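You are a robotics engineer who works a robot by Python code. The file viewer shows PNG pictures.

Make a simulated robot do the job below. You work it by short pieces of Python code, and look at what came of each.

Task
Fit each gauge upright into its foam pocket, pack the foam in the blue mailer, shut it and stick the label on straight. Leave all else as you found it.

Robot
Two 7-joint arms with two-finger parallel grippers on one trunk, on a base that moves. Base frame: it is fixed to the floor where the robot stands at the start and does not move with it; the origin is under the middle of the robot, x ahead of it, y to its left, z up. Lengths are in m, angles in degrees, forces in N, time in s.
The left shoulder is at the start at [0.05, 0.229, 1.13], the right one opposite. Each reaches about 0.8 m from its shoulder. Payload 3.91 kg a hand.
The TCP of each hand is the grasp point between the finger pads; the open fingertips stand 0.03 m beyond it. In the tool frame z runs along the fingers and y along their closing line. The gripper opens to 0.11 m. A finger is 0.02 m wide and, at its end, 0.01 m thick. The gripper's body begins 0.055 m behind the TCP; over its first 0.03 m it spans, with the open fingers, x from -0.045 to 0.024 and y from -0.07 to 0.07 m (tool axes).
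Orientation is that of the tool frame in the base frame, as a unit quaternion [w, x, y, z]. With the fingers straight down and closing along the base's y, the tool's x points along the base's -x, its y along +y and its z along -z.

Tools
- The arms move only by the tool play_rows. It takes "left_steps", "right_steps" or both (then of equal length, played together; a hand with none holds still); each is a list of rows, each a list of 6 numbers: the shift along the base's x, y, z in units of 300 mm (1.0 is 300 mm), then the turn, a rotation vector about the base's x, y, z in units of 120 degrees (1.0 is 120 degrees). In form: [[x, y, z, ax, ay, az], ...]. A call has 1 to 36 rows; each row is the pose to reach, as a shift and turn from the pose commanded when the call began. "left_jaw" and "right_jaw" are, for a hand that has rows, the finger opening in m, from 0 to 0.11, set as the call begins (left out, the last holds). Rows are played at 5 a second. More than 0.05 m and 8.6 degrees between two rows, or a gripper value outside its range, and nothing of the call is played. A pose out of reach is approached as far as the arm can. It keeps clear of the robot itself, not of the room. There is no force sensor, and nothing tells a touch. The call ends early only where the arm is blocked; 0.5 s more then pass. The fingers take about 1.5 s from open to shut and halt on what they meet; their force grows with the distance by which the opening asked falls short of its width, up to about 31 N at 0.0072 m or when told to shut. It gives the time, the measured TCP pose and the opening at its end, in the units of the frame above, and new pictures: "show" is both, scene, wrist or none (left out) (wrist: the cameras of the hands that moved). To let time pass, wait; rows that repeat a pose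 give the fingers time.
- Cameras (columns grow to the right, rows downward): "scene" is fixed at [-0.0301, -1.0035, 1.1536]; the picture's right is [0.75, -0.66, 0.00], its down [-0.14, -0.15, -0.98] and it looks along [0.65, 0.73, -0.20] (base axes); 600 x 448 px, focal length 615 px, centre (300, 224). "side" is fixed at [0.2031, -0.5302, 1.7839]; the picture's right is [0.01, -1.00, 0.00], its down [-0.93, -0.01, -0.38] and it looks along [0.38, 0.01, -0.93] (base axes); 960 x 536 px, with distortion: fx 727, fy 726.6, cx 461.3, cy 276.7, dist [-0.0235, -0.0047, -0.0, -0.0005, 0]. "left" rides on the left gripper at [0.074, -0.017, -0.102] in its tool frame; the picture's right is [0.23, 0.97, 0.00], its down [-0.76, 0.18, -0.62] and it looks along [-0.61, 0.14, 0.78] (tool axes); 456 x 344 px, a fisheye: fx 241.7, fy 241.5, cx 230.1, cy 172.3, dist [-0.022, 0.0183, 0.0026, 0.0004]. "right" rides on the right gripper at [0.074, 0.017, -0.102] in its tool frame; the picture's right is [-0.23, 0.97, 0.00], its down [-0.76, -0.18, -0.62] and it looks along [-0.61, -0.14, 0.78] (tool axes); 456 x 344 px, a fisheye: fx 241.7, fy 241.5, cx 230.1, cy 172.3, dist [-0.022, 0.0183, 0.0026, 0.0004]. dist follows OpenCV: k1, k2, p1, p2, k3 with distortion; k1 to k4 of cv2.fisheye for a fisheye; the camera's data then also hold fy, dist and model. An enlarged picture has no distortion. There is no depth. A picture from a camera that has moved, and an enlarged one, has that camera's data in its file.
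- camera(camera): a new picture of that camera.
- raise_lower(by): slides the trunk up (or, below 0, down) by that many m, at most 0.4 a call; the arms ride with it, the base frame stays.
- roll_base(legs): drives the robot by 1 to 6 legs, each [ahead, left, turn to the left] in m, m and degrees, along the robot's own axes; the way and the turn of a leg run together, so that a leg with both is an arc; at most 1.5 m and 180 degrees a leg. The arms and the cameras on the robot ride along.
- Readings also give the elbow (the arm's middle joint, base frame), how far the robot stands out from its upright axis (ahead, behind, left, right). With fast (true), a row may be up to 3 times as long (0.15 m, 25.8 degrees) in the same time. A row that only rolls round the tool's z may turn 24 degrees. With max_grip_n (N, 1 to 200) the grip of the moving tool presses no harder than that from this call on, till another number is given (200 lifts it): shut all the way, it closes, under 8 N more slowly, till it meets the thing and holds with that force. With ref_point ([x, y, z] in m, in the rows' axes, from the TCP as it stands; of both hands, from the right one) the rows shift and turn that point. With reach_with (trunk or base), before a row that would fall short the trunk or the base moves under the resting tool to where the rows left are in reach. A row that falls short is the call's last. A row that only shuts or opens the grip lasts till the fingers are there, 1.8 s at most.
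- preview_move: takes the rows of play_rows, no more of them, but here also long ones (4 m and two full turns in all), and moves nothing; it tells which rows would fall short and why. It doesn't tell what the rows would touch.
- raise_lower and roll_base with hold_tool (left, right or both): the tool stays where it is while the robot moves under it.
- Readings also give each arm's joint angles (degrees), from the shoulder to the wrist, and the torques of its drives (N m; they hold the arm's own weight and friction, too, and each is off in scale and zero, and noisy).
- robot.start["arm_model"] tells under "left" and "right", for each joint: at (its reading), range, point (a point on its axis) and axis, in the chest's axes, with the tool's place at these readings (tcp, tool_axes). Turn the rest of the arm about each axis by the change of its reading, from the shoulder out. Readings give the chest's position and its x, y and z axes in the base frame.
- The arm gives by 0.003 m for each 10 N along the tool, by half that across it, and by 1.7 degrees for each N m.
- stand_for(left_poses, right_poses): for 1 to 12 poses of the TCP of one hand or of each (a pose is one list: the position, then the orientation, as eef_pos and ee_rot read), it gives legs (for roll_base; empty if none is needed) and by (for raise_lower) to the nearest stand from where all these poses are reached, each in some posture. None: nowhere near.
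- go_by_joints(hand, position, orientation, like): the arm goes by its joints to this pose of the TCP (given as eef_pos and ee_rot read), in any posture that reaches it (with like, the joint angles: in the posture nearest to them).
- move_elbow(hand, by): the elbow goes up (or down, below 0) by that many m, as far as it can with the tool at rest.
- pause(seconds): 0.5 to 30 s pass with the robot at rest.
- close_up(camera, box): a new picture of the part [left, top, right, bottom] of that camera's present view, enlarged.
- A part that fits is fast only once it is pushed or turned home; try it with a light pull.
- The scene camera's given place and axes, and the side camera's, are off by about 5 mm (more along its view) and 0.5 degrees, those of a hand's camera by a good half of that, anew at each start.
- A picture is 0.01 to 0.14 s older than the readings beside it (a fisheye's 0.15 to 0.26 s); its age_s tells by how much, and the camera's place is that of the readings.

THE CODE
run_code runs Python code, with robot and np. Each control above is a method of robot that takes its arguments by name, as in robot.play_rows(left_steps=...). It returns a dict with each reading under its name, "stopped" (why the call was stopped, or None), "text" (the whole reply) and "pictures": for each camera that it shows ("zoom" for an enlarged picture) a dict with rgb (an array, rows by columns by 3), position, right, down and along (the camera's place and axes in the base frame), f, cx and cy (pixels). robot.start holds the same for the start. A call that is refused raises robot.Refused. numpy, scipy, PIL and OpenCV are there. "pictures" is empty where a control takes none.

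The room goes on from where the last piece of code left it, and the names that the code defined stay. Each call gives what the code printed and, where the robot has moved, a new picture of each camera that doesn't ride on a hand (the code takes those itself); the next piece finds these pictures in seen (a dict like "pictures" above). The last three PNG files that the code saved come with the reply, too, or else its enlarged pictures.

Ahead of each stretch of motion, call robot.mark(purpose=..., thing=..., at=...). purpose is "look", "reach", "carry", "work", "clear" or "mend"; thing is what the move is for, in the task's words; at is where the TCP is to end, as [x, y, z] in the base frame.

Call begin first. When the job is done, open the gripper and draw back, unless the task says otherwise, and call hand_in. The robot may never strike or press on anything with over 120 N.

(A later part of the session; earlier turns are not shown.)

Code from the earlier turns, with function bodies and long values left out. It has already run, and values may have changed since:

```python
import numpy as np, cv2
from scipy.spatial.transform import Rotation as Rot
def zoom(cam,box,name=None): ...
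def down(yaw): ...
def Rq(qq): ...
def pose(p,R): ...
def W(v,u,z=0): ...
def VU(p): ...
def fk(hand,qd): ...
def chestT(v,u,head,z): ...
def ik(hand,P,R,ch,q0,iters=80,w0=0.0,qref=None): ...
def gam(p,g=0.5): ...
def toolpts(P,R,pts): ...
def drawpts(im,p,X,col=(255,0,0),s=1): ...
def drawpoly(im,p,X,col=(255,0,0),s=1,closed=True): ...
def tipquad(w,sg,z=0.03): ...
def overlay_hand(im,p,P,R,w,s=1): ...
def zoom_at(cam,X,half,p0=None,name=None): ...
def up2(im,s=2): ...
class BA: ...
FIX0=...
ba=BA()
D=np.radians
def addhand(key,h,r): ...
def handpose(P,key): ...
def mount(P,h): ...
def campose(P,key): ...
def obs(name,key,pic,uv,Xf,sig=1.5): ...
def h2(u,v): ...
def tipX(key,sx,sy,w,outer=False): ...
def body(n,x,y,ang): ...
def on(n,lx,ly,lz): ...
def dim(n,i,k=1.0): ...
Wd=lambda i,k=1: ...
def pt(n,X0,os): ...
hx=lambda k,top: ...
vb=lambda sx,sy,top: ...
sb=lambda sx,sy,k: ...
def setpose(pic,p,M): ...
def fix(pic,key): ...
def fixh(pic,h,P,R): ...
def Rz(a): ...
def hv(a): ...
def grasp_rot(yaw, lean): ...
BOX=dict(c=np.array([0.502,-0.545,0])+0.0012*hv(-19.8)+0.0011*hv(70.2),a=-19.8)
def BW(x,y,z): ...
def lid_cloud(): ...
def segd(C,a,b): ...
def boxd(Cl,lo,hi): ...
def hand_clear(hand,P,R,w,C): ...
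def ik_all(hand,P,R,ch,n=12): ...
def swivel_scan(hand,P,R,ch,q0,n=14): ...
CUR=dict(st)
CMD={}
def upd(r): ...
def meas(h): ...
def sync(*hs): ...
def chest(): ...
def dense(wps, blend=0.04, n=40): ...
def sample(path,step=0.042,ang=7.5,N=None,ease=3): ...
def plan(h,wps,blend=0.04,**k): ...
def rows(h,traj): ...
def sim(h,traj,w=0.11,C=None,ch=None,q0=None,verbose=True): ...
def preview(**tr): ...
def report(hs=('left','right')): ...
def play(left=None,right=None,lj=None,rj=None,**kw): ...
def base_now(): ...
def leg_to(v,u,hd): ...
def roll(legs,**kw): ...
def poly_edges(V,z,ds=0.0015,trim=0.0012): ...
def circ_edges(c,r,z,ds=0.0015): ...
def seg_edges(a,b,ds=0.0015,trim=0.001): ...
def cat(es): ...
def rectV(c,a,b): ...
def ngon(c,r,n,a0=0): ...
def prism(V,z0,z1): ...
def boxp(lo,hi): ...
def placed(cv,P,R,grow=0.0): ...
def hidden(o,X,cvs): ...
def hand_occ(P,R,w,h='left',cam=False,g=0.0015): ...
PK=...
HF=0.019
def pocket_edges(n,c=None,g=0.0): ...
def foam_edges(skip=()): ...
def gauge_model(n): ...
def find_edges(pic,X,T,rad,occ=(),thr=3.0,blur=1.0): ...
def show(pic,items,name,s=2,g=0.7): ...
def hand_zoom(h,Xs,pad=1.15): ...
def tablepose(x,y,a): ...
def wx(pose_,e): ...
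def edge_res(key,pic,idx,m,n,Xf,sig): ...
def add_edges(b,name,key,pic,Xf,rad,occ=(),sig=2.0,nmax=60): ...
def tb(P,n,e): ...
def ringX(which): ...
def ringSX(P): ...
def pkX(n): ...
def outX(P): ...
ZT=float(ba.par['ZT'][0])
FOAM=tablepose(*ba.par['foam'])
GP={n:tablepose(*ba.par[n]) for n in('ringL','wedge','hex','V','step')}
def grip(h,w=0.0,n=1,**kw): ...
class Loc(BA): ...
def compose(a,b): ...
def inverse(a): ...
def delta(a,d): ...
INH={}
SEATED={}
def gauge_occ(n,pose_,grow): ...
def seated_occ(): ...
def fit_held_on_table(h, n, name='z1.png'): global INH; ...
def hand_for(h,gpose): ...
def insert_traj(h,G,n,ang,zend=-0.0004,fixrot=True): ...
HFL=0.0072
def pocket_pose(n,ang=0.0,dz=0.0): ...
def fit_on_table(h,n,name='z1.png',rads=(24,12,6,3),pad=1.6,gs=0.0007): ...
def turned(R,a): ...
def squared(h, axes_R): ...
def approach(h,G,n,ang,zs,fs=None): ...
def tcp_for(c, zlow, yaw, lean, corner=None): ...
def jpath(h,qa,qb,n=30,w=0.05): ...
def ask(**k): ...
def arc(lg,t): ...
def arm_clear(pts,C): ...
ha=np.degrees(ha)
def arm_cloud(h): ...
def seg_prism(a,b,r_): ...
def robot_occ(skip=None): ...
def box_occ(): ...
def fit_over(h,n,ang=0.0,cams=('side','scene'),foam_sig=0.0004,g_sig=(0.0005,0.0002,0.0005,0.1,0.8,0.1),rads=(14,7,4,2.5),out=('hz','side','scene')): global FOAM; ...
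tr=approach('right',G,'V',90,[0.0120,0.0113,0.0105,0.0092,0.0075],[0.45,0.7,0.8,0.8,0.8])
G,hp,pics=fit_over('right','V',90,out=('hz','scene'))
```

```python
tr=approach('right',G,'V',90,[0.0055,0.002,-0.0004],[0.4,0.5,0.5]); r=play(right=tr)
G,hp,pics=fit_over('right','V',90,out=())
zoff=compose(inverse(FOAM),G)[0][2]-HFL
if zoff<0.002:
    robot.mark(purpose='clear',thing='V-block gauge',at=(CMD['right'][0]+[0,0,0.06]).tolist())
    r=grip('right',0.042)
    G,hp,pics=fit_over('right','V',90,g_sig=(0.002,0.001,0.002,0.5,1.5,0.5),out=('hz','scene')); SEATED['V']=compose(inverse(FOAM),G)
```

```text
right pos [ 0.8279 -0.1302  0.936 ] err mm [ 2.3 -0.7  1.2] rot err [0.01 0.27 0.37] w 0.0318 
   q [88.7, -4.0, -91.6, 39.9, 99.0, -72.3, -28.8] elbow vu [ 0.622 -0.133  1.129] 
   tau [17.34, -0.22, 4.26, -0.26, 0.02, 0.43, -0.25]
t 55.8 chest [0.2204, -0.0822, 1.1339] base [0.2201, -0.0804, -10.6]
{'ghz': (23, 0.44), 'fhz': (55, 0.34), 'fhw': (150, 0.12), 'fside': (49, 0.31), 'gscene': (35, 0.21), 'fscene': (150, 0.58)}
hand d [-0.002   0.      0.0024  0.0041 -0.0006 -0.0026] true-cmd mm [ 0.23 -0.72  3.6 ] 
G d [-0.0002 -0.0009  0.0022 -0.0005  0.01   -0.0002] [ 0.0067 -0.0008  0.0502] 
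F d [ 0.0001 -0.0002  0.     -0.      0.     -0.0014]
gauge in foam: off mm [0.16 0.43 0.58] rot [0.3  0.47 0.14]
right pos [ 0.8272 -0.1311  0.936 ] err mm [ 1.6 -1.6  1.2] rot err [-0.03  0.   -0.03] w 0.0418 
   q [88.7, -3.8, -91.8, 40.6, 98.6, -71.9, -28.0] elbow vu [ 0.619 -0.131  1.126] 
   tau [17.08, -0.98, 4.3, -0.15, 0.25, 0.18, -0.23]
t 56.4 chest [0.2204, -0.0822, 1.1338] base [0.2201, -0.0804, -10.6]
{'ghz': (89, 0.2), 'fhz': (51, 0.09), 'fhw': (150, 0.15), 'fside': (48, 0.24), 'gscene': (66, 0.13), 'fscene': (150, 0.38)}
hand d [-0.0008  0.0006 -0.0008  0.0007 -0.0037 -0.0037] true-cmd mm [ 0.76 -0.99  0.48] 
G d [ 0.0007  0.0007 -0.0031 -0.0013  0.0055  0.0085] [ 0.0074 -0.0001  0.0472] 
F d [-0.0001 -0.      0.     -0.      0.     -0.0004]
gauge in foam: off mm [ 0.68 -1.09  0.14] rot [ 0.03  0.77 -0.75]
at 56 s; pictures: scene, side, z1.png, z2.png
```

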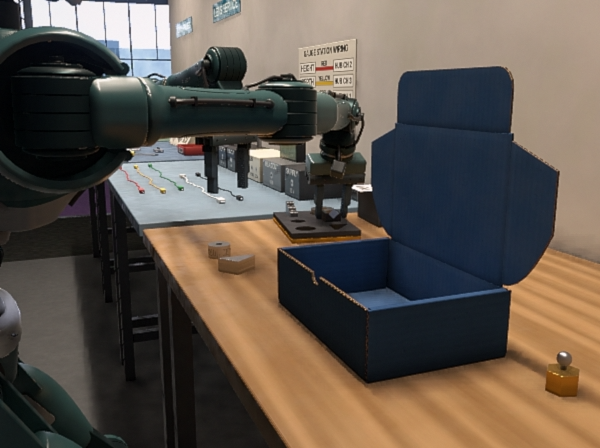

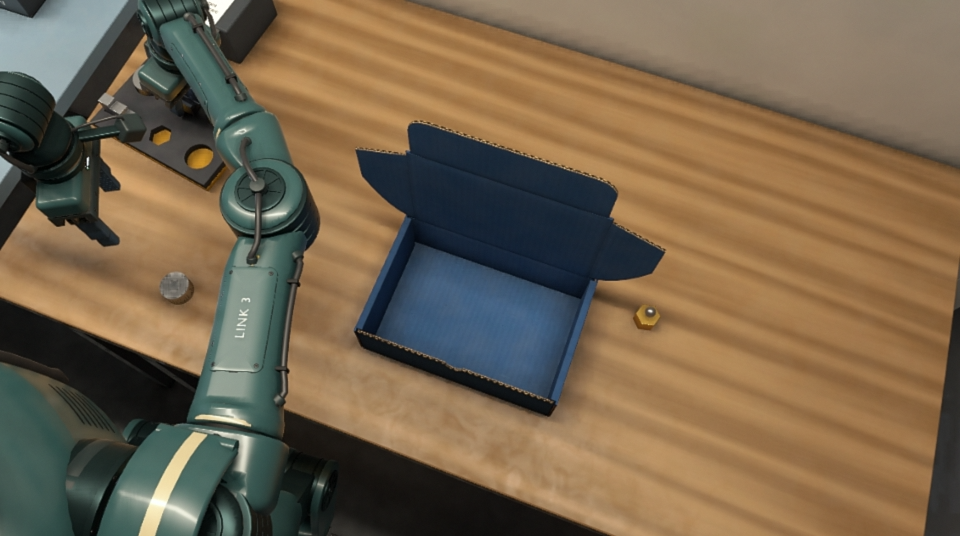

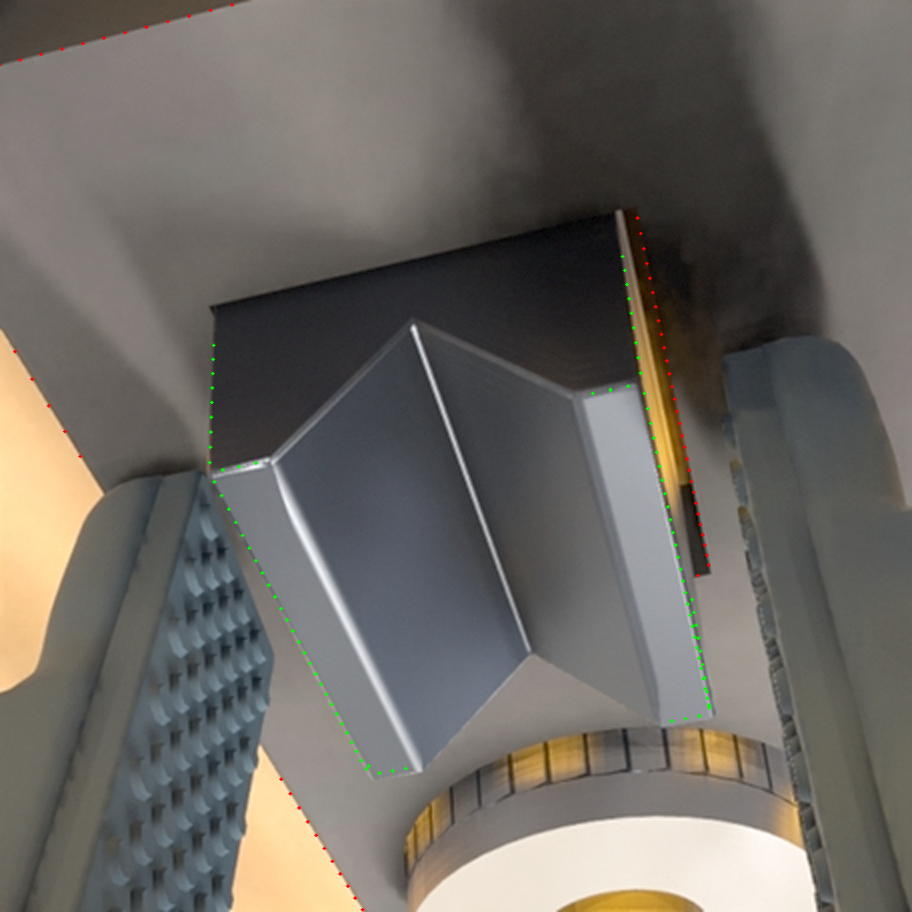

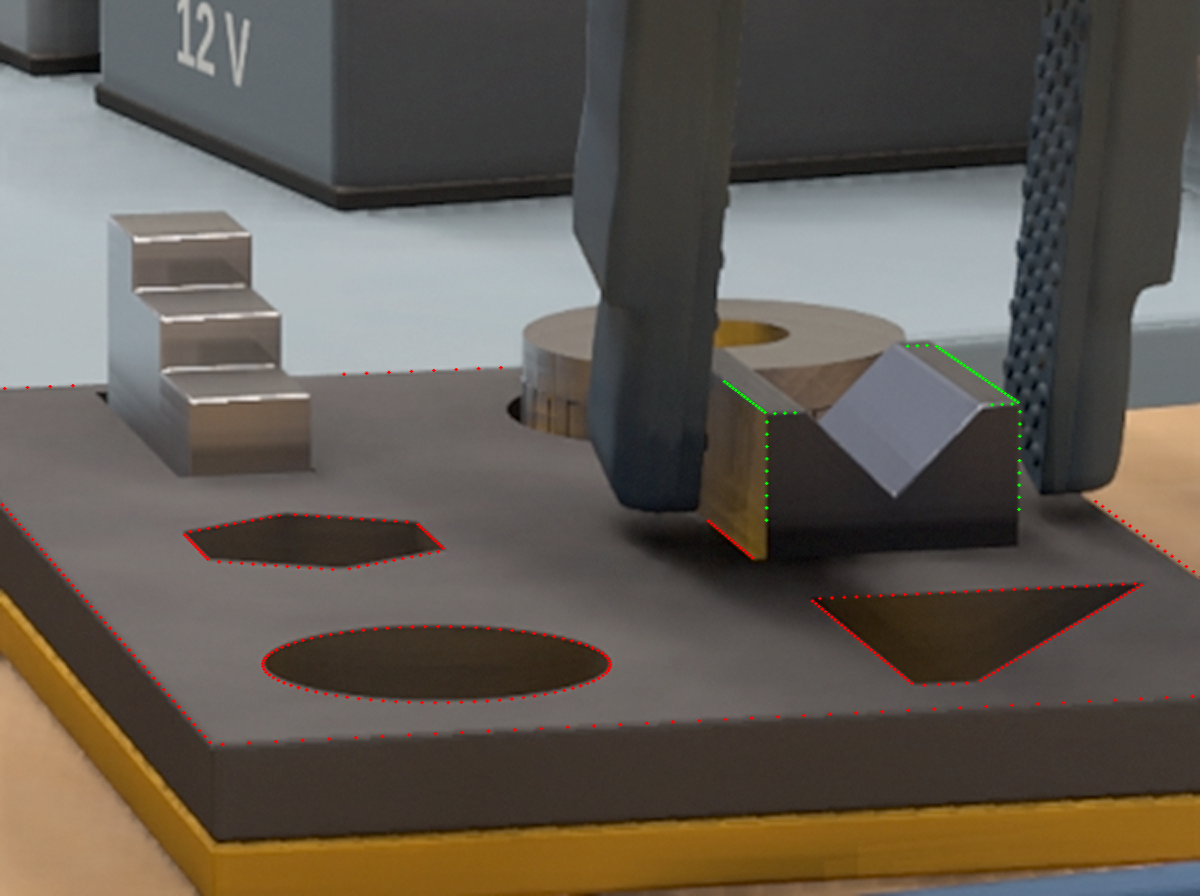

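```python
FOAM=(np.array([*FOAM[0][:2],ZT+0.0003]),FOAM[1])
P0,R0_=CMD['right']
Px,Rx=tcp_for(GP['hex'][0],ZT+0.012,ha-60,28,0.0045)
back=Rx.apply([0,0,-1])
wr=[(P0+[0,0,0.06],R0_),(W(0.785,0.02,1.0),Rz(-6)*R0_),(W(0.655,-0.10,1.02),Rz(-18)*R0_),(W(0.575,-0.40,1.03),Rx),(W(0.60,-0.60,1.01),Rx),(Px+0.05*back,Rx),(Px,Rx)]
tr_r=plan('right',wr,blend=[0.03,0.06,0.06,0.1,0.08,0.025],step=0.045,ease=4)
sim('right',tr_r,0.042); sim('right',tr_r,0.042,C=arm_cloud('left'))
GP['ringS']=tablepose(*ba.par['ringS'][:2],0); Pg=GP['ringS'][0]+[0,0,0.0125+0.03]; Rg=down(100)
t_=plan('left',[(Pg+[0,0,0.05],Rg),(Pg,Rg)],blend=0.03,step=0.03); tr_l=[CMD['left']]*(len(tr_r)-len(t_))+t_
sim('left',t_,0.055); preview(left=tr_l,right=tr_r)
print(min(np.linalg.norm(a[0]-b[0]) for a,b in zip(tr_l[-len(t_):],tr_r[-len(t_):])), len(tr_r))
```

```text
right 26 rows; ik err 0.0001 {'fing': (0.034, 18), 'body': (0.023, 25), 'neck': (0.043, 25), 'cam': (0.041, 6), 'upper': (0.066, 3), 'fore': (0.037, 5), 'wrist': (0.05, 25), 'elbow': (0.053, 3)} 
  qmin [  90.   -3. -110.   42.   96.  -90.  -62.] qmax [107. 120. -87. 135. 117. -68.  13.] end [ 102.   92. -110.   69.  117.  -68.  -62.] elbow [ 0.381 -0.526  1.129]
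right 26 rows; ik err 0.0001 {'fing': (0.08, 6), 'body': (0.043, 6), 'neck': (0.067, 5), 'cam': (0.085, 2), 'upper': (0.125, 0), 'fore': (0.033, 0), 'wrist': (0.058, 4), 'elbow': (0.115, 1)} 
  qmin [  90.   -3. -110.   42.   96.  -90.  -62.] qmax [107. 120. -87. 135. 117. -68.  13.] end [ 102.   92. -110.   69.  117.  -68.  -62.] elbow [ 0.381 -0.526  1.129]
left 7 rows; ik err 0.0001 {'fing': (0.231, 6), 'body': (0.218, 6), 'neck': (0.232, 4), 'cam': (0.156, 6), 'upper': (0.497, 4), 'fore': (0.236, 6), 'wrist': (0.212, 6), 'elbow': (0.483, 4)} 
  qmin [ 82.  15. -86. 112. -97.  95.  18.] qmax [ 89.  26. -77. 114. -86. 102.  29.] end [ 82.  15. -86. 114. -97.  95.  29.] elbow [0.536 0.339 1.09 ]
preview: every row is in reach
0.6193000709898818 26
at 56 s; pictures: scene, side
```

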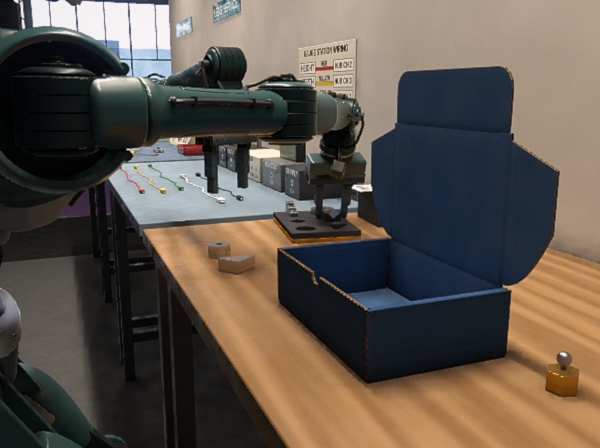

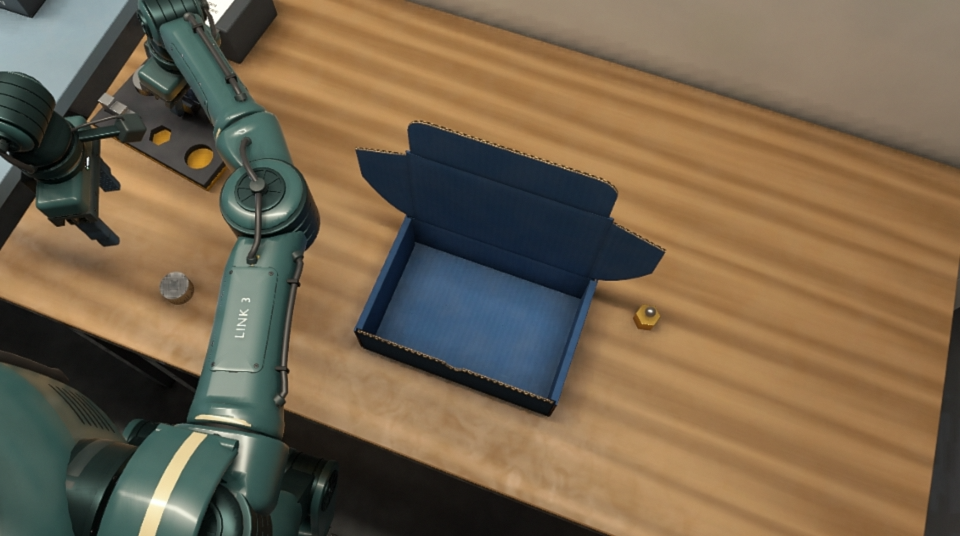

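```python
robot.mark(purpose='reach',thing='hex gauge and small ring gauge',at=Px.tolist())
r=play(left=tr_l,right=tr_r,lj=0.055,rj=0.042)
hpr=fit_on_table('right','hex','z1.png',rads=(16,8,4,2.5),pad=2.0)
hpl=fit_on_table('left','ringS','z2.png',rads=(24,12,6,3),pad=2.0)
p=zoom('scene',[490,300,600,410],'z3.png')
print(toolpts(*hpr,[[0.0098,0,0.03]])[:,2]-ZT, hpl[0][2]-0.03-ZT)
```

```text
left pos [ 0.5408 -0.1496  0.9225] err mm [-0.9  0.1 -0.1] rot err [ 0.07  0.09 -0.18] w 0.0543 
   q [84.4, 15.3, -88.6, 114.0, -94.8, 92.2, 28.9] elbow vu [0.536 0.343 1.102] 
   tau [11.64, 0.17, 7.0, -0.03, 0.3, 0.01, 0.0]
right pos [ 0.5026 -0.7673  0.9232] err mm [-1.1  0.6 -0.1] rot err [-0.12 -0.01  0.05] w 0.0418 
   q [101.8, 91.9, -109.0, 69.7, 116.7, -68.2, -61.9] elbow vu [ 0.379 -0.524  1.127] 
   tau [6.66, -3.08, 6.14, 0.21, 0.32, 0.24, -0.19]
t 62.1 chest [0.2197, -0.0826, 1.1318] base [0.2201, -0.0804, -10.6]
{'g': (122, 0.42)} g [-0.0002 -0.0003  0.     -0.0003  0.     -0.04  ] hand [ 0.0005  0.0007 -0.0001  0.01   -0.0003  0.0004] 
hand vs planned, gauge frame mm [ 1.1   0.31 -0.25] [ 0.03 -0.46  2.36]
{'g': (141, 0.12)} g [-0.0001 -0.0002  0.     -0.0001 -0.0001 -0.    ] hand [ 0.0001  0.0005 -0.      0.0012  0.0011  0.    ] 
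hand vs planned, gauge frame mm [-0.67  0.84 -0.14] [ 0.15  0.16 -0.18]
[0.0119] 0.01236503701370073
at 62 s; pictures: scene, side, z1.png, z2.png, z3.png
```

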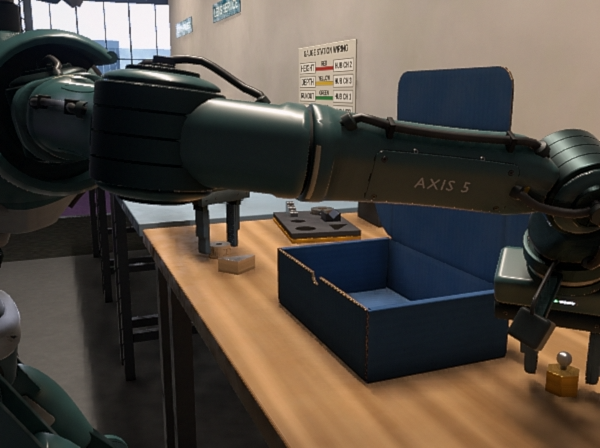

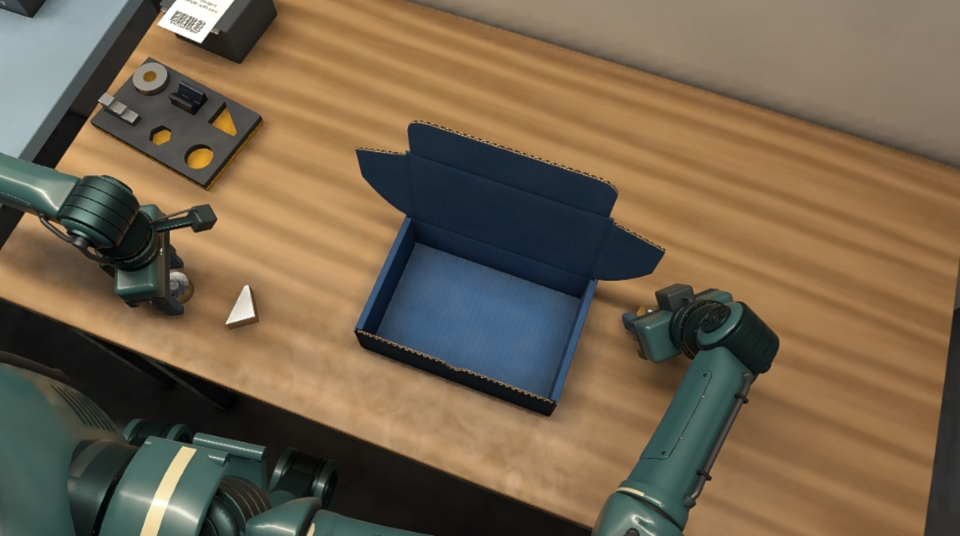

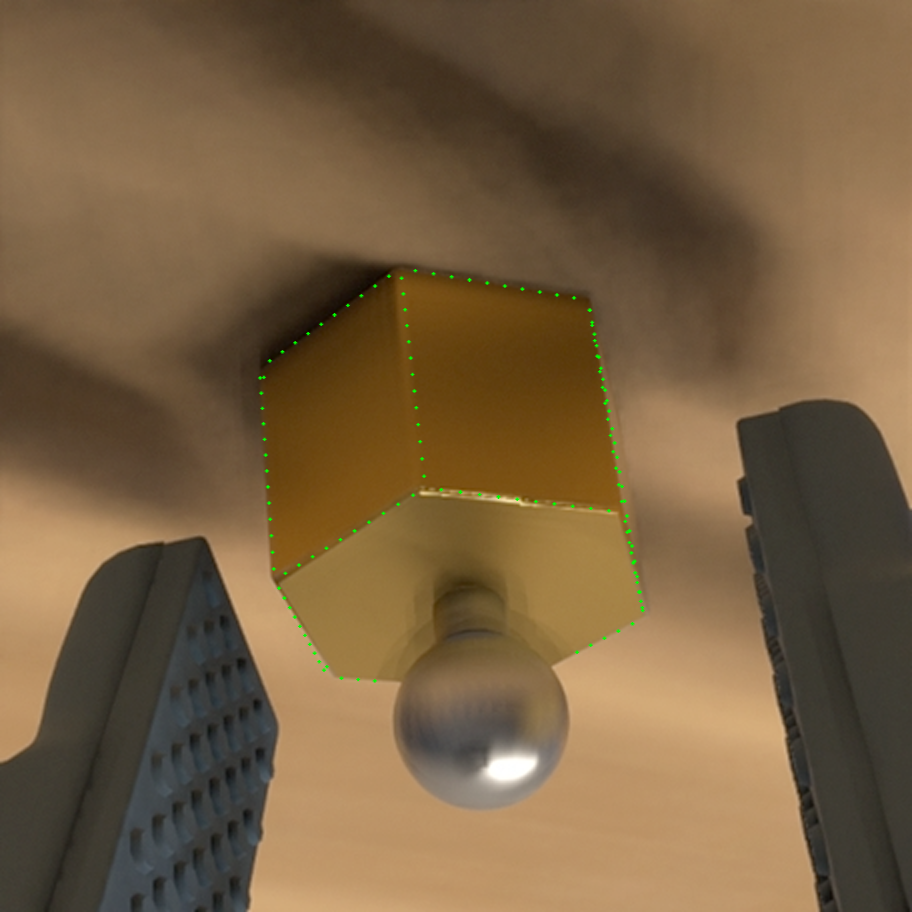

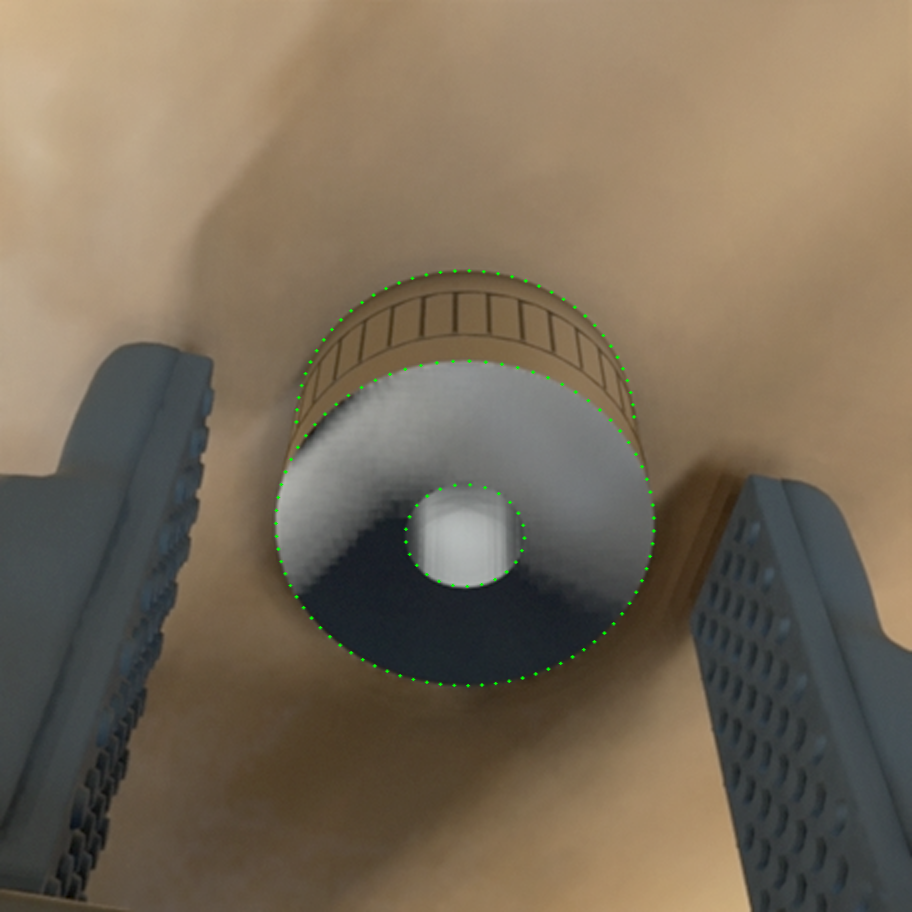

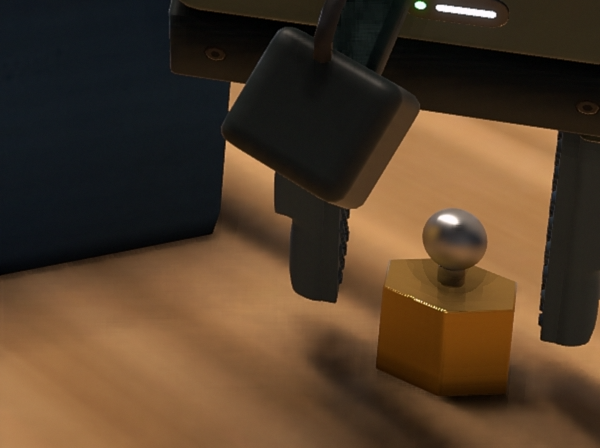

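```python
r=play(left=[CMD['left']],right=[CMD['right']],lj=0.0,rj=0.0)
def fit_held_on_table(h,n,name='z1.png',yaw_sig=3,rads=(16,8,4,2.5)):
    L=Loc(); key=L.hand(h); g0=GP[n]; e,_=gauge_model(n)
    L.add('g',np.zeros(6),[.002,.002,.0002,D(.1),D(.1),D(yaw_sig) if 'ring' not in n else 1e-4])
    Xf=lambda P: wx(delta(g0,P['g']),e); pic=hand_zoom(h,Xf(L.P())[0],1.6)
    for rad in rads:
        P=L.P(); occ=hand_occ(*handpose(P,key),CUR[h+'_width'],g=0.0005)+gauge_occ(n,delta(g0,P['g']),-0.0003)
        L.edges('g',key,pic,Xf,rad,occ,3,150); L.solve()
    P=L.P(); hp=handpose(P,key); INH[h]=compose(inverse(hp),delta(g0,P['g']))
    show(setpose(pic,*campose(P,key)),[(Xf(P)[0],occ,(0,255,0))],name)
    print(L.rms(),'g',P['g'],'hand',P['h_'+key],'in hand',INH[h][0]); return L,hp
GP['hex']=(GP['hex'][0],Rz(ha))
L,hpr=fit_held_on_table('right','hex','z1.png',0.2)
L,hpl=fit_held_on_table('left','ringS','z2.png')
INH['right']=squared('right',hv(30))
print(toolpts(*hpr,[[0.0098,0,0.03]])[:,2]-ZT, hpl[0][2]-0.03-ZT)
fa_=np.degrees(FOAM[1].as_rotvec()[2]); print(fa_)
angS=-20-fa_
Ph,Rh=hand_for('left',pocket_pose('ringS',angS,0.0118+0.004)); P0,R0_=CMD['left']
tr=plan('left',[(P0+[0,0,0.05],R0_),(Ph+[0,0,0.035],Rh),(Ph,Rh)],blend=[0.035,0.02],step=0.035,ease=4); sim('left',tr,0.038); preview(left=tr)
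robot.mark(purpose='carry',thing='small ring gauge',at=(Ph-[0,0,0.016]).tolist())
r=play(left=tr)
G,hp,pics=fit_over('left','ringS',angS,g_sig=(0.0005,0.0002,0.0005,0.1,0.8,0.01),out=('hz',),rads=(20,10,5,2.5))
import os; os.replace('z1.png','z3.png') if False else None
```

```text
left pos [ 0.5408 -0.1497  0.9226] err mm [-0.9  0.  -0. ] rot err [-0.09  0.07 -0.18] w 0.0374 
   q [84.4, 15.3, -88.6, 114.0, -94.8, 92.1, 28.9] elbow vu [0.536 0.343 1.102] 
   tau [11.48, 0.36, 6.92, -0.17, 0.28, 0.0, -0.1]
right pos [ 0.5027 -0.7673  0.9232] err mm [-1.   0.6 -0.1] rot err [-0.24 -0.15  0.13] w 0.027 
   q [101.8, 92.0, -109.0, 69.7, 116.7, -68.1, -61.9] elbow vu [ 0.379 -0.524  1.127] 
   tau [6.41, -3.2, 5.98, 0.16, 0.41, 0.17, -0.21]
t 62.8 chest [0.2197, -0.0826, 1.1318] base [0.2201, -0.0804, -10.6]
{'g': (90, 0.21)} g [-0.0027  0.0001  0.     -0.0003  0.0006  0.0008] hand [ 0.0004 -0.     -0.0014  0.0006 -0.0016 -0.0005] in hand [0.0133 0.0005 0.0401]
{'g': (120, 0.08)} g [-0.0005 -0.0003  0.     -0.0002 -0.0001  0.    ] hand [ 0.0001  0.0001 -0.0005  0.0006  0.0003  0.    ] in hand [ 0.0007 -0.0002  0.042 ]
[0.0106] 0.011992775633951847
-29.384938866461763
left 11 rows; ik err 0.0001 {'fing': (0.234, 1), 'body': (0.219, 0), 'neck': (0.213, 5), 'cam': (0.14, 4), 'upper': (0.486, 10), 'fore': (0.228, 5), 'wrist': (0.212, 10), 'elbow': (0.471, 8)} 
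  qmin [ 85.  13. -88.  73. -94.  93. -29.] qmax [ 91.  17. -83. 114. -89.  96.  29.] end [ 88.  13. -86.  73. -93.  93. -29.] elbow [0.542 0.327 1.121]
preview: every row is in reach
left pos [ 0.7385 -0.1485  0.9454] err mm [0.8 1.6 0. ] rot err [0.03 0.21 0.37] w 0.0373 
   q [87.6, 12.8, -85.5, 73.4, -93.2, 93.2, -29.2] elbow vu [0.544 0.33  1.121] 
   tau [16.62, 0.98, 7.45, -0.1, 0.3, 0.01, -0.06]
t 65.5 chest [0.2198, -0.0826, 1.1318] base [0.2201, -0.0804, -10.6]
{'ghz': (117, 0.07), 'fhz': (71, 0.22), 'fhw': (150, 0.13), 'gside': (86, 0.09), 'fside': (150, 0.22), 'gscene': (107, 0.27), 'fscene': (150, 0.58)}
hand d [-0.0009 -0.0005 -0.0006  0.0011  0.0004 -0.0007] true-cmd mm [-0.04  1.16 -0.64] 
G d [ 0.0003 -0.     -0.0005  0.0004  0.0026 -0.    ] [ 0.0009 -0.0002  0.0415] 
F d [ 0.0002  0.0002  0.0001 -0.      0.      0.0017]
gauge in foam: off mm [-0.78  0.5  15.56] rot [-0.14  0.2   0.23]
at 65 s; pictures: scene, side, z2.png, z1.png
```

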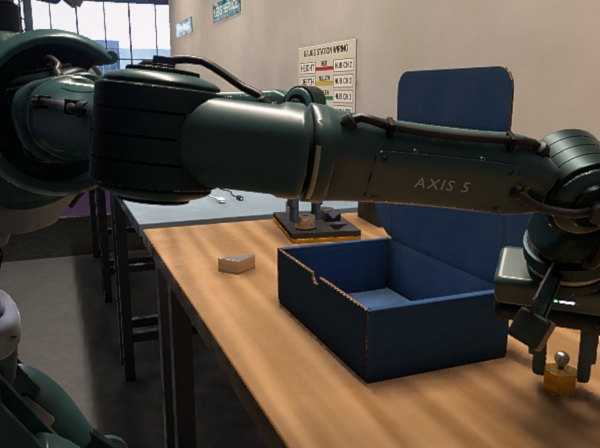

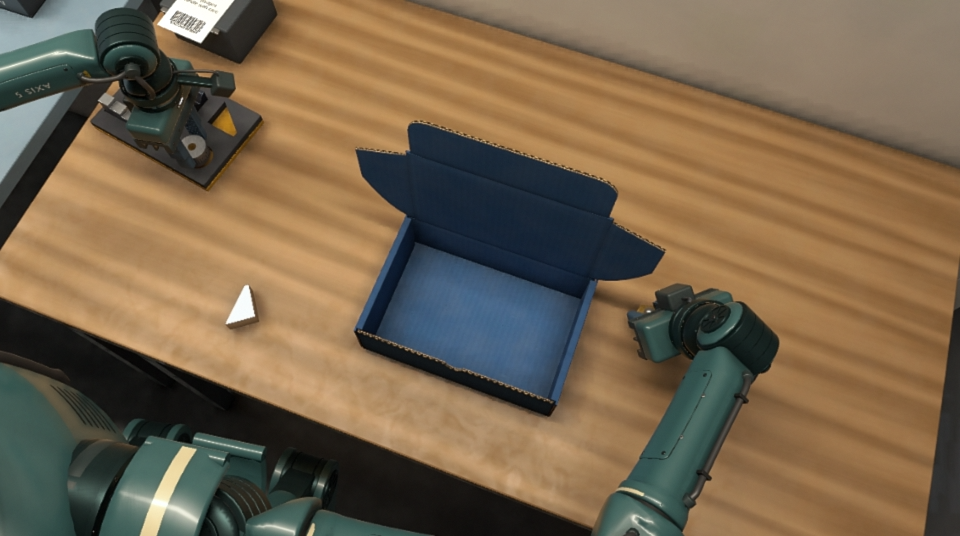

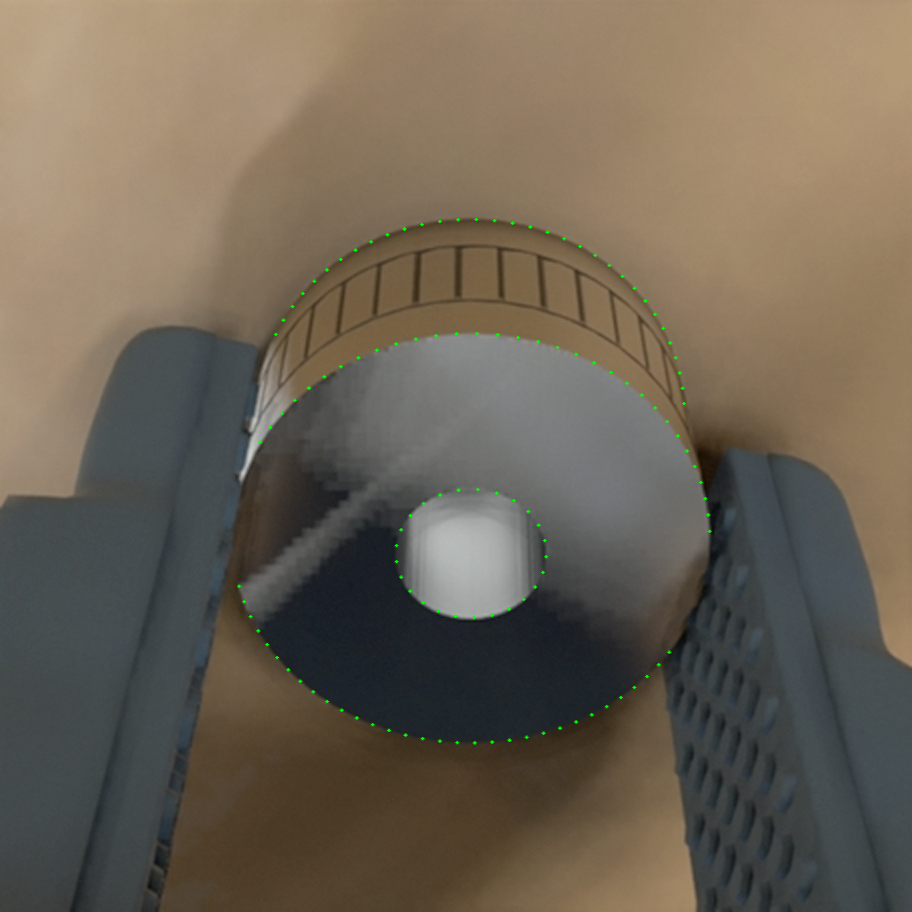

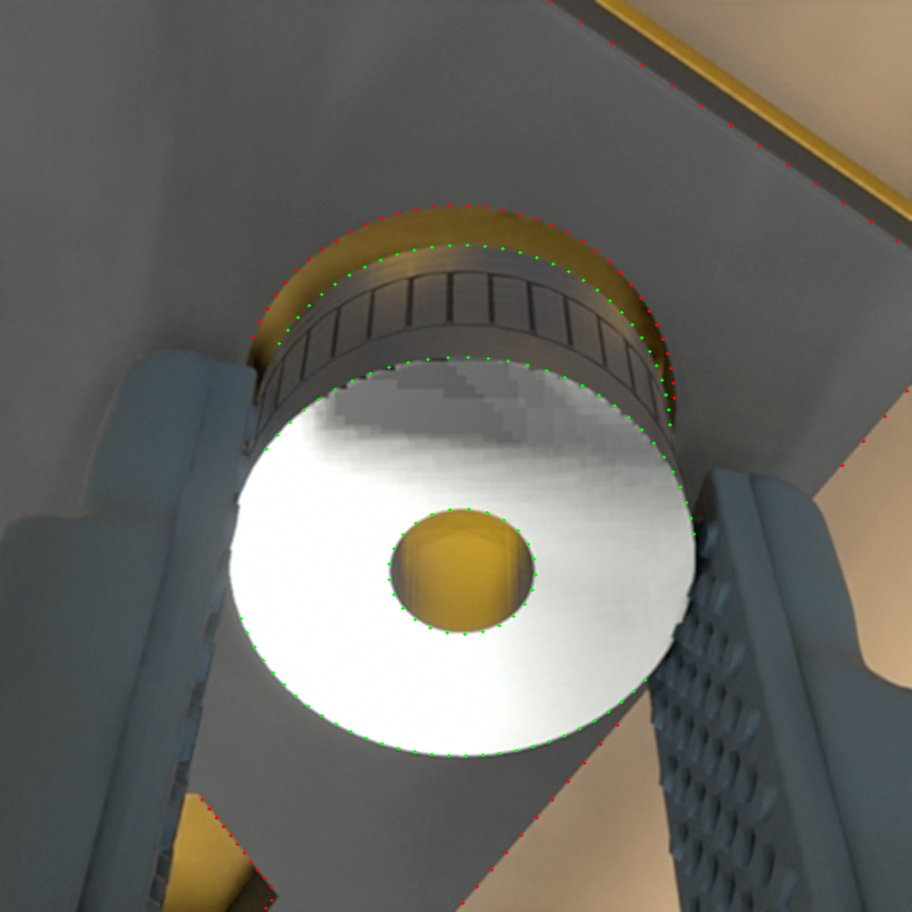

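```python
def ease_in(h,n,ang,G,gain=0.5,**k):
    tr=approach(h,G,n,ang,[0.0138,0.0122,0.0108,0.0092,0.0075],[gain]*5); print([((p-CMD[h][0])*1000).round(2).tolist() for p,_ in tr])
    play(**{h:tr}); G,hp,pics=fit_over(h,n,ang,**k); return G
def zrel(G): return compose(inverse(FOAM),G)[0][2]-HFL
ks=dict(g_sig=(0.0005,0.0002,0.0005,0.1,0.8,0.01),out=('hz','scene'))
G=ease_in('left','ringS',angS,G,0.5,**ks)
```

```text
[[0.13, -0.43, -1.76], [0.13, -0.43, -3.36], [0.13, -0.43, -4.76], [0.13, -0.43, -6.36], [0.13, -0.43, -8.06]]
left pos [ 0.738  -0.1499  0.937 ] err mm [ 0.2  0.7 -0.3] rot err [-0.01  0.33 -0.09] w 0.0373 
   q [86.9, 12.7, -85.9, 73.3, -93.7, 92.5, -29.6] elbow vu [0.544 0.327 1.115] 
   tau [15.79, 0.05, 7.17, 0.01, 0.28, -0.05, -0.03]
t 67.0 chest [0.2198, -0.0826, 1.1318] base [0.2201, -0.0804, -10.6]
{'ghz': (84, 0.21), 'fhz': (45, 0.2), 'fhw': (150, 0.12), 'gside': (57, 0.48), 'fside': (150, 0.12), 'gscene': (69, 0.12), 'fscene': (150, 0.63)}
hand d [-0.0005  0.0002 -0.0002  0.0046 -0.0004  0.0017] true-cmd mm [-0.27  0.92 -0.55] 
G d [ 0.0001  0.0001  0.      0.      0.0022 -0.    ] [ 0.0011 -0.0001  0.0415] 
F d [-0.0001 -0.0001  0.     -0.     -0.      0.0001]
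gauge in foam: off mm [-0.59  0.02  7.55] rot [-0.06  0.21 -0.21]
at 67 s; pictures: scene, side, z1.png, z2.png
```

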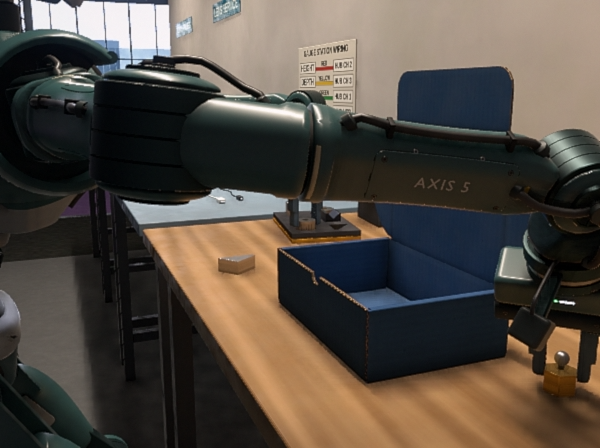

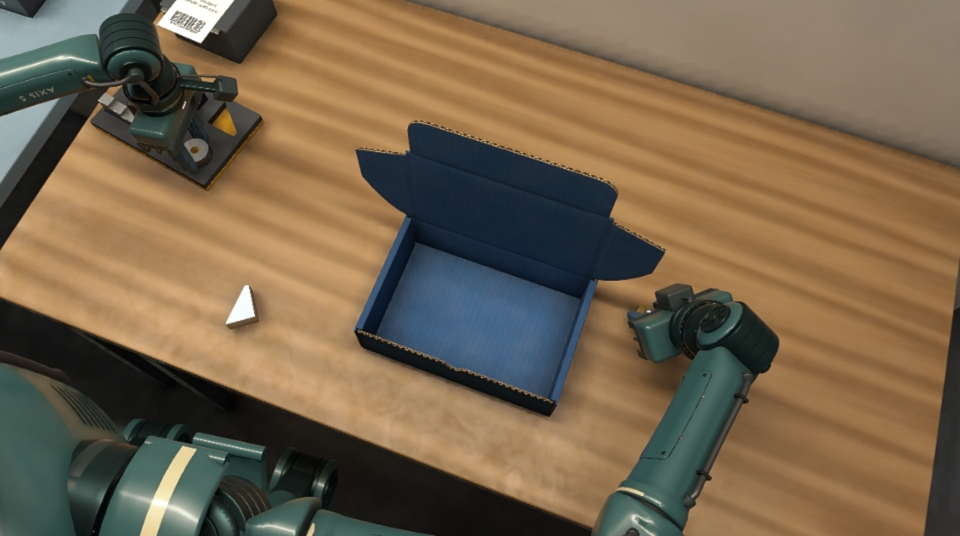

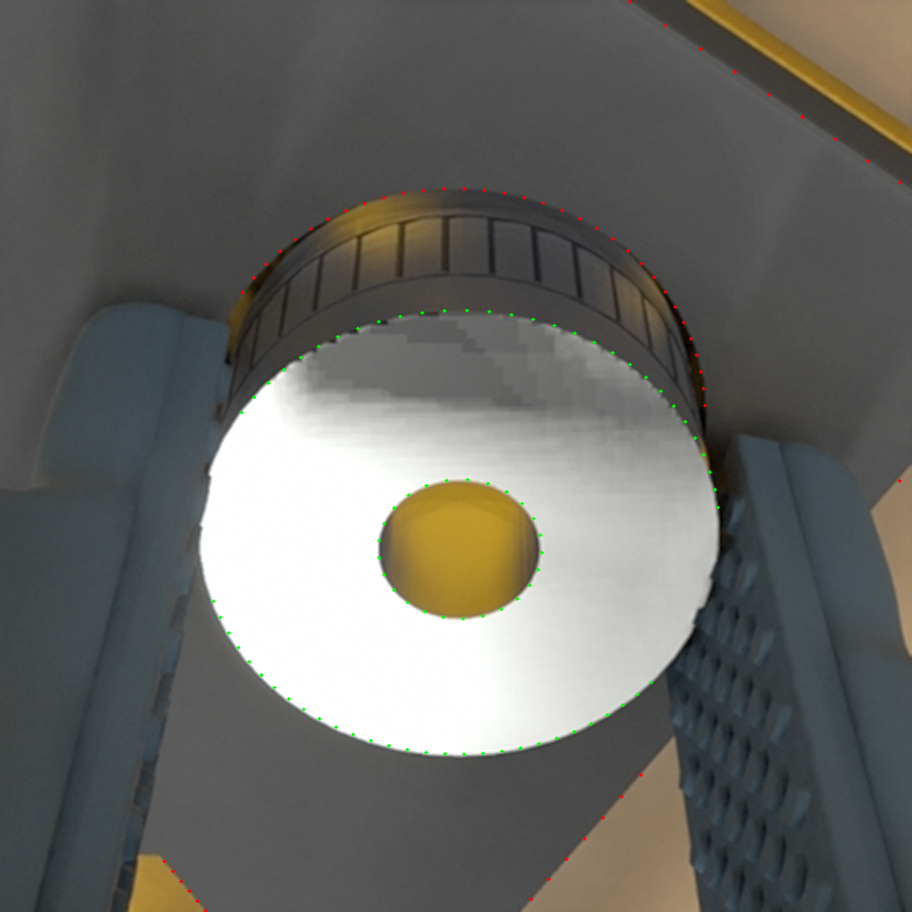

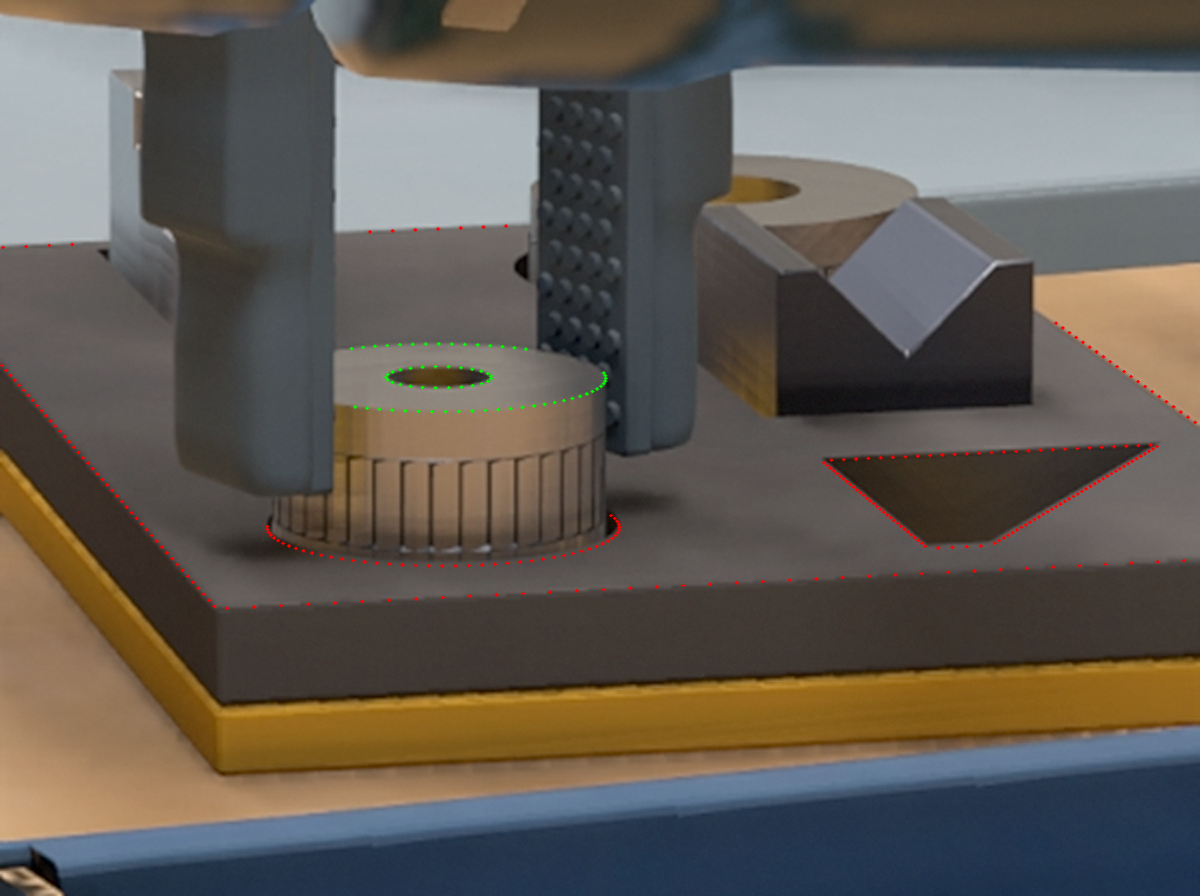

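```python
tr=approach('left',G,'ringS',angS,[0.005,0.002,0.0005],[0.4,0.5,0.5]); r=play(left=tr)
robot.mark(purpose='clear',thing='small ring gauge',at=(CMD['left'][0]+[0,0,0.05]).tolist())
r=grip('left',0.047)
G,hp,pics=fit_over('left','ringS',angS,g_sig=(0.002,0.001,0.002,0.5,0.8,0.01),out=('scene',)); SEATED['ringS']=compose(inverse(FOAM),G)
assert zrel(G)<0.002
GP['wedge']=tablepose(*ba.par['wedge']); wa=np.degrees(ba.par['wedge'][2])
Pg=GP['wedge'][0]+GP['wedge'][1].apply([0.0227,0.0065,0.0128+0.03]); Rg=down(wa+90); P0,R0_=CMD['left']
tr=plan('left',[(P0+[0,0,0.05],R0_),(Pg+[0,0,0.05],Rg),(Pg,Rg)],blend=[0.03,0.025],step=0.04,ease=4); sim('left',tr,0.062); pv=preview(left=tr)
```

```text
left pos [ 0.7374 -0.1504  0.9293] err mm [-0.6  0.3 -1. ] rot err [ 0.    0.44 -0.2 ] w 0.0373 
   q [86.2, 12.7, -86.3, 73.2, -94.1, 91.8, -29.6] elbow vu [0.543 0.327 1.111] 
   tau [16.39, 0.19, 7.04, 0.31, 0.22, 0.01, -0.04]
t 67.8 chest [0.2198, -0.0826, 1.1318] base [0.2201, -0.0804, -10.6]
left pos [ 0.7373 -0.1505  0.9295] err mm [-0.7  0.2 -0.8] rot err [-0.35  0.14 -0.03] w 0.0474 
   q [86.2, 12.9, -86.2, 73.7, -94.3, 91.5, -29.1] elbow vu [0.546 0.328 1.11 ] 
   tau [15.66, -0.04, 6.59, -0.04, 0.32, 0.1, -0.12]
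t 68.4 chest [0.2197, -0.0826, 1.1318] base [0.2201, -0.0804, -10.6]
{'ghz': (104, 0.07), 'fhz': (35, 0.23), 'fhw': (150, 0.1), 'gside': (75, 0.08), 'fside': (150, 0.18), 'gscene': (86, 0.1), 'fscene': (150, 0.6)}
hand d [-0.0006  0.0001  0.0007  0.0006  0.0018  0.0068] true-cmd mm [-1.25  0.37 -0.09] 
G d [-0.0002 -0.0001  0.0005 -0.0014 -0.0085 -0.    ] [ 0.0009 -0.0002  0.0419] 
F d [ 0.      0.      0.     -0.     -0.     -0.0005]
gauge in foam: off mm [-0.58 -1.16  0.48] rot [-0.08  0.01  0.27]
left 11 rows; ik err 0.0002 {'fing': (0.125, 8), 'body': (0.115, 10), 'neck': (0.141, 10), 'cam': (0.076, 6), 'upper': (0.401, 10), 'fore': (0.161, 10), 'wrist': (0.133, 10), 'elbow': (0.387, 8)} 
  qmin [ 85.  -3. -89.  73. -95.  92. -29.] qmax [ 90.  13. -84.  97. -90.  96.  38.] end [ 85.  -3. -89.  97. -95.  92.  38.] elbow [0.557 0.242 1.106]
preview: every row is in reach
at 68 s; pictures: scene, side, z1.png
```

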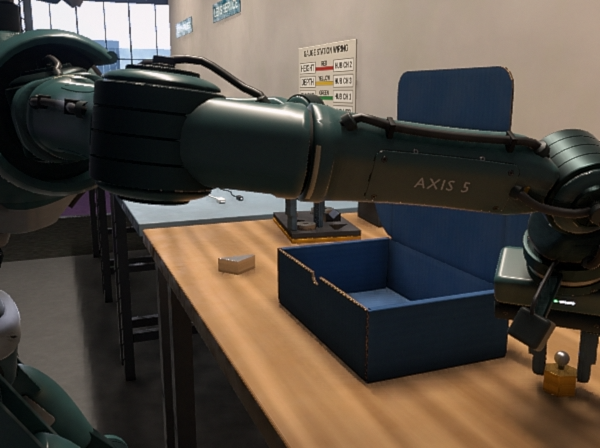

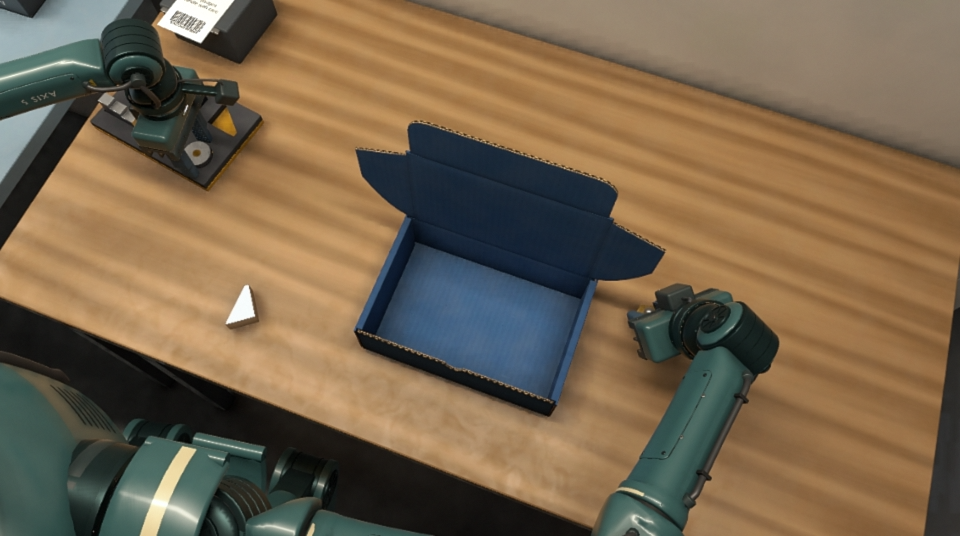

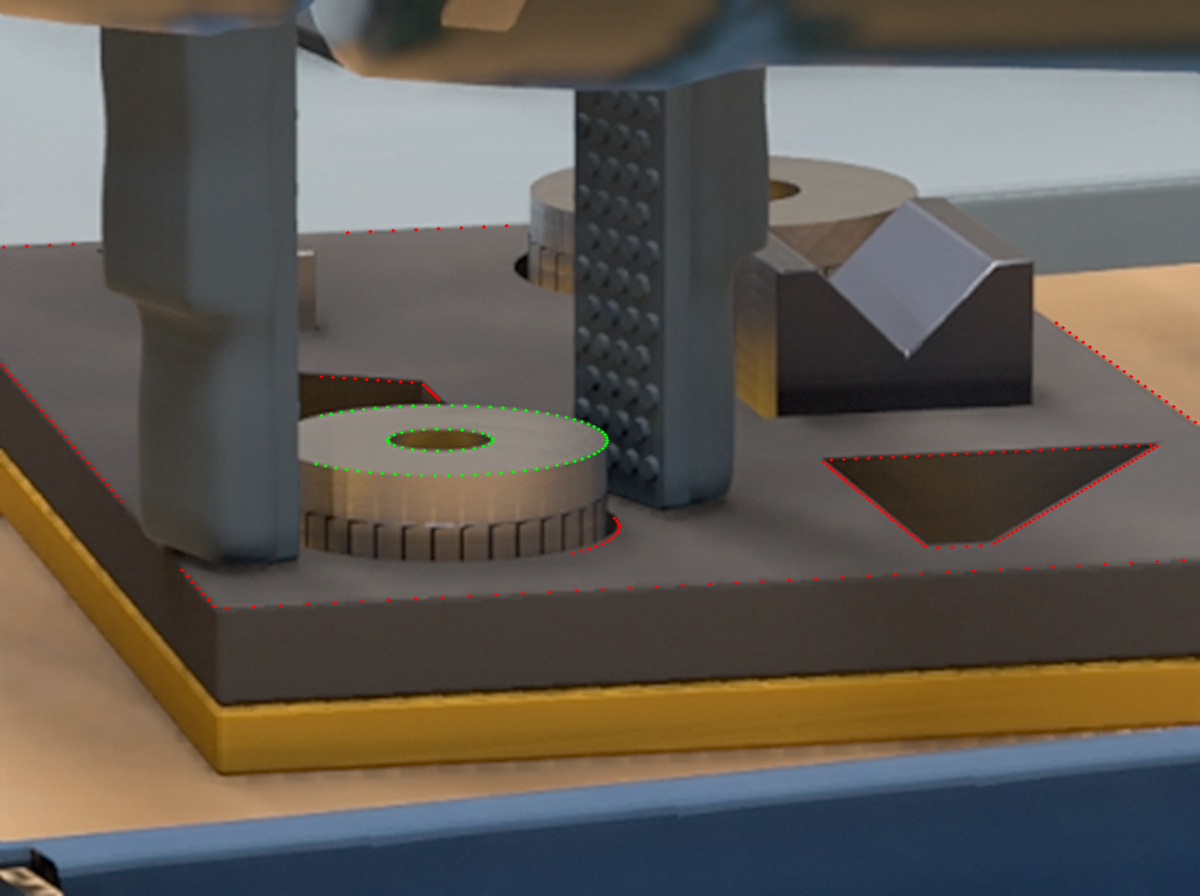

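```python
robot.mark(purpose='reach',thing='wedge gauge',at=Pg.tolist())
r=play(left=tr,lj=0.06)
hpl=fit_on_table('left','wedge','z1.png',rads=(24,12,6,3),pad=1.7)
print(hpl[0][2]-0.03-ZT)
```

```text
left pos [ 0.5227 -0.247   0.9244] err mm [1.7 0.5 1.5] rot err [-0.  -0.  -0.2] w 0.06 
   q [85.3, -3.0, -89.3, 97.0, -94.6, 91.4, 37.7] elbow vu [0.556 0.246 1.106] 
   tau [11.42, 0.56, 7.3, 0.12, 0.25, -0.03, -0.13]
t 71.0 chest [0.2197, -0.0826, 1.1318] base [0.2201, -0.0804, -10.6]
{'g': (158, 0.23)} g [ 0.0005 -0.0003  0.     -0.0003 -0.0002  0.0027] hand [-0.0016  0.0007 -0.0014  0.0253  0.0038 -0.0002] 
hand vs planned, gauge frame mm [ 0.03  1.5  -0.  ] [ 1.47 -0.23 -0.36]
0.012833558776111365
at 71 s; pictures: scene, side, z1.png
```

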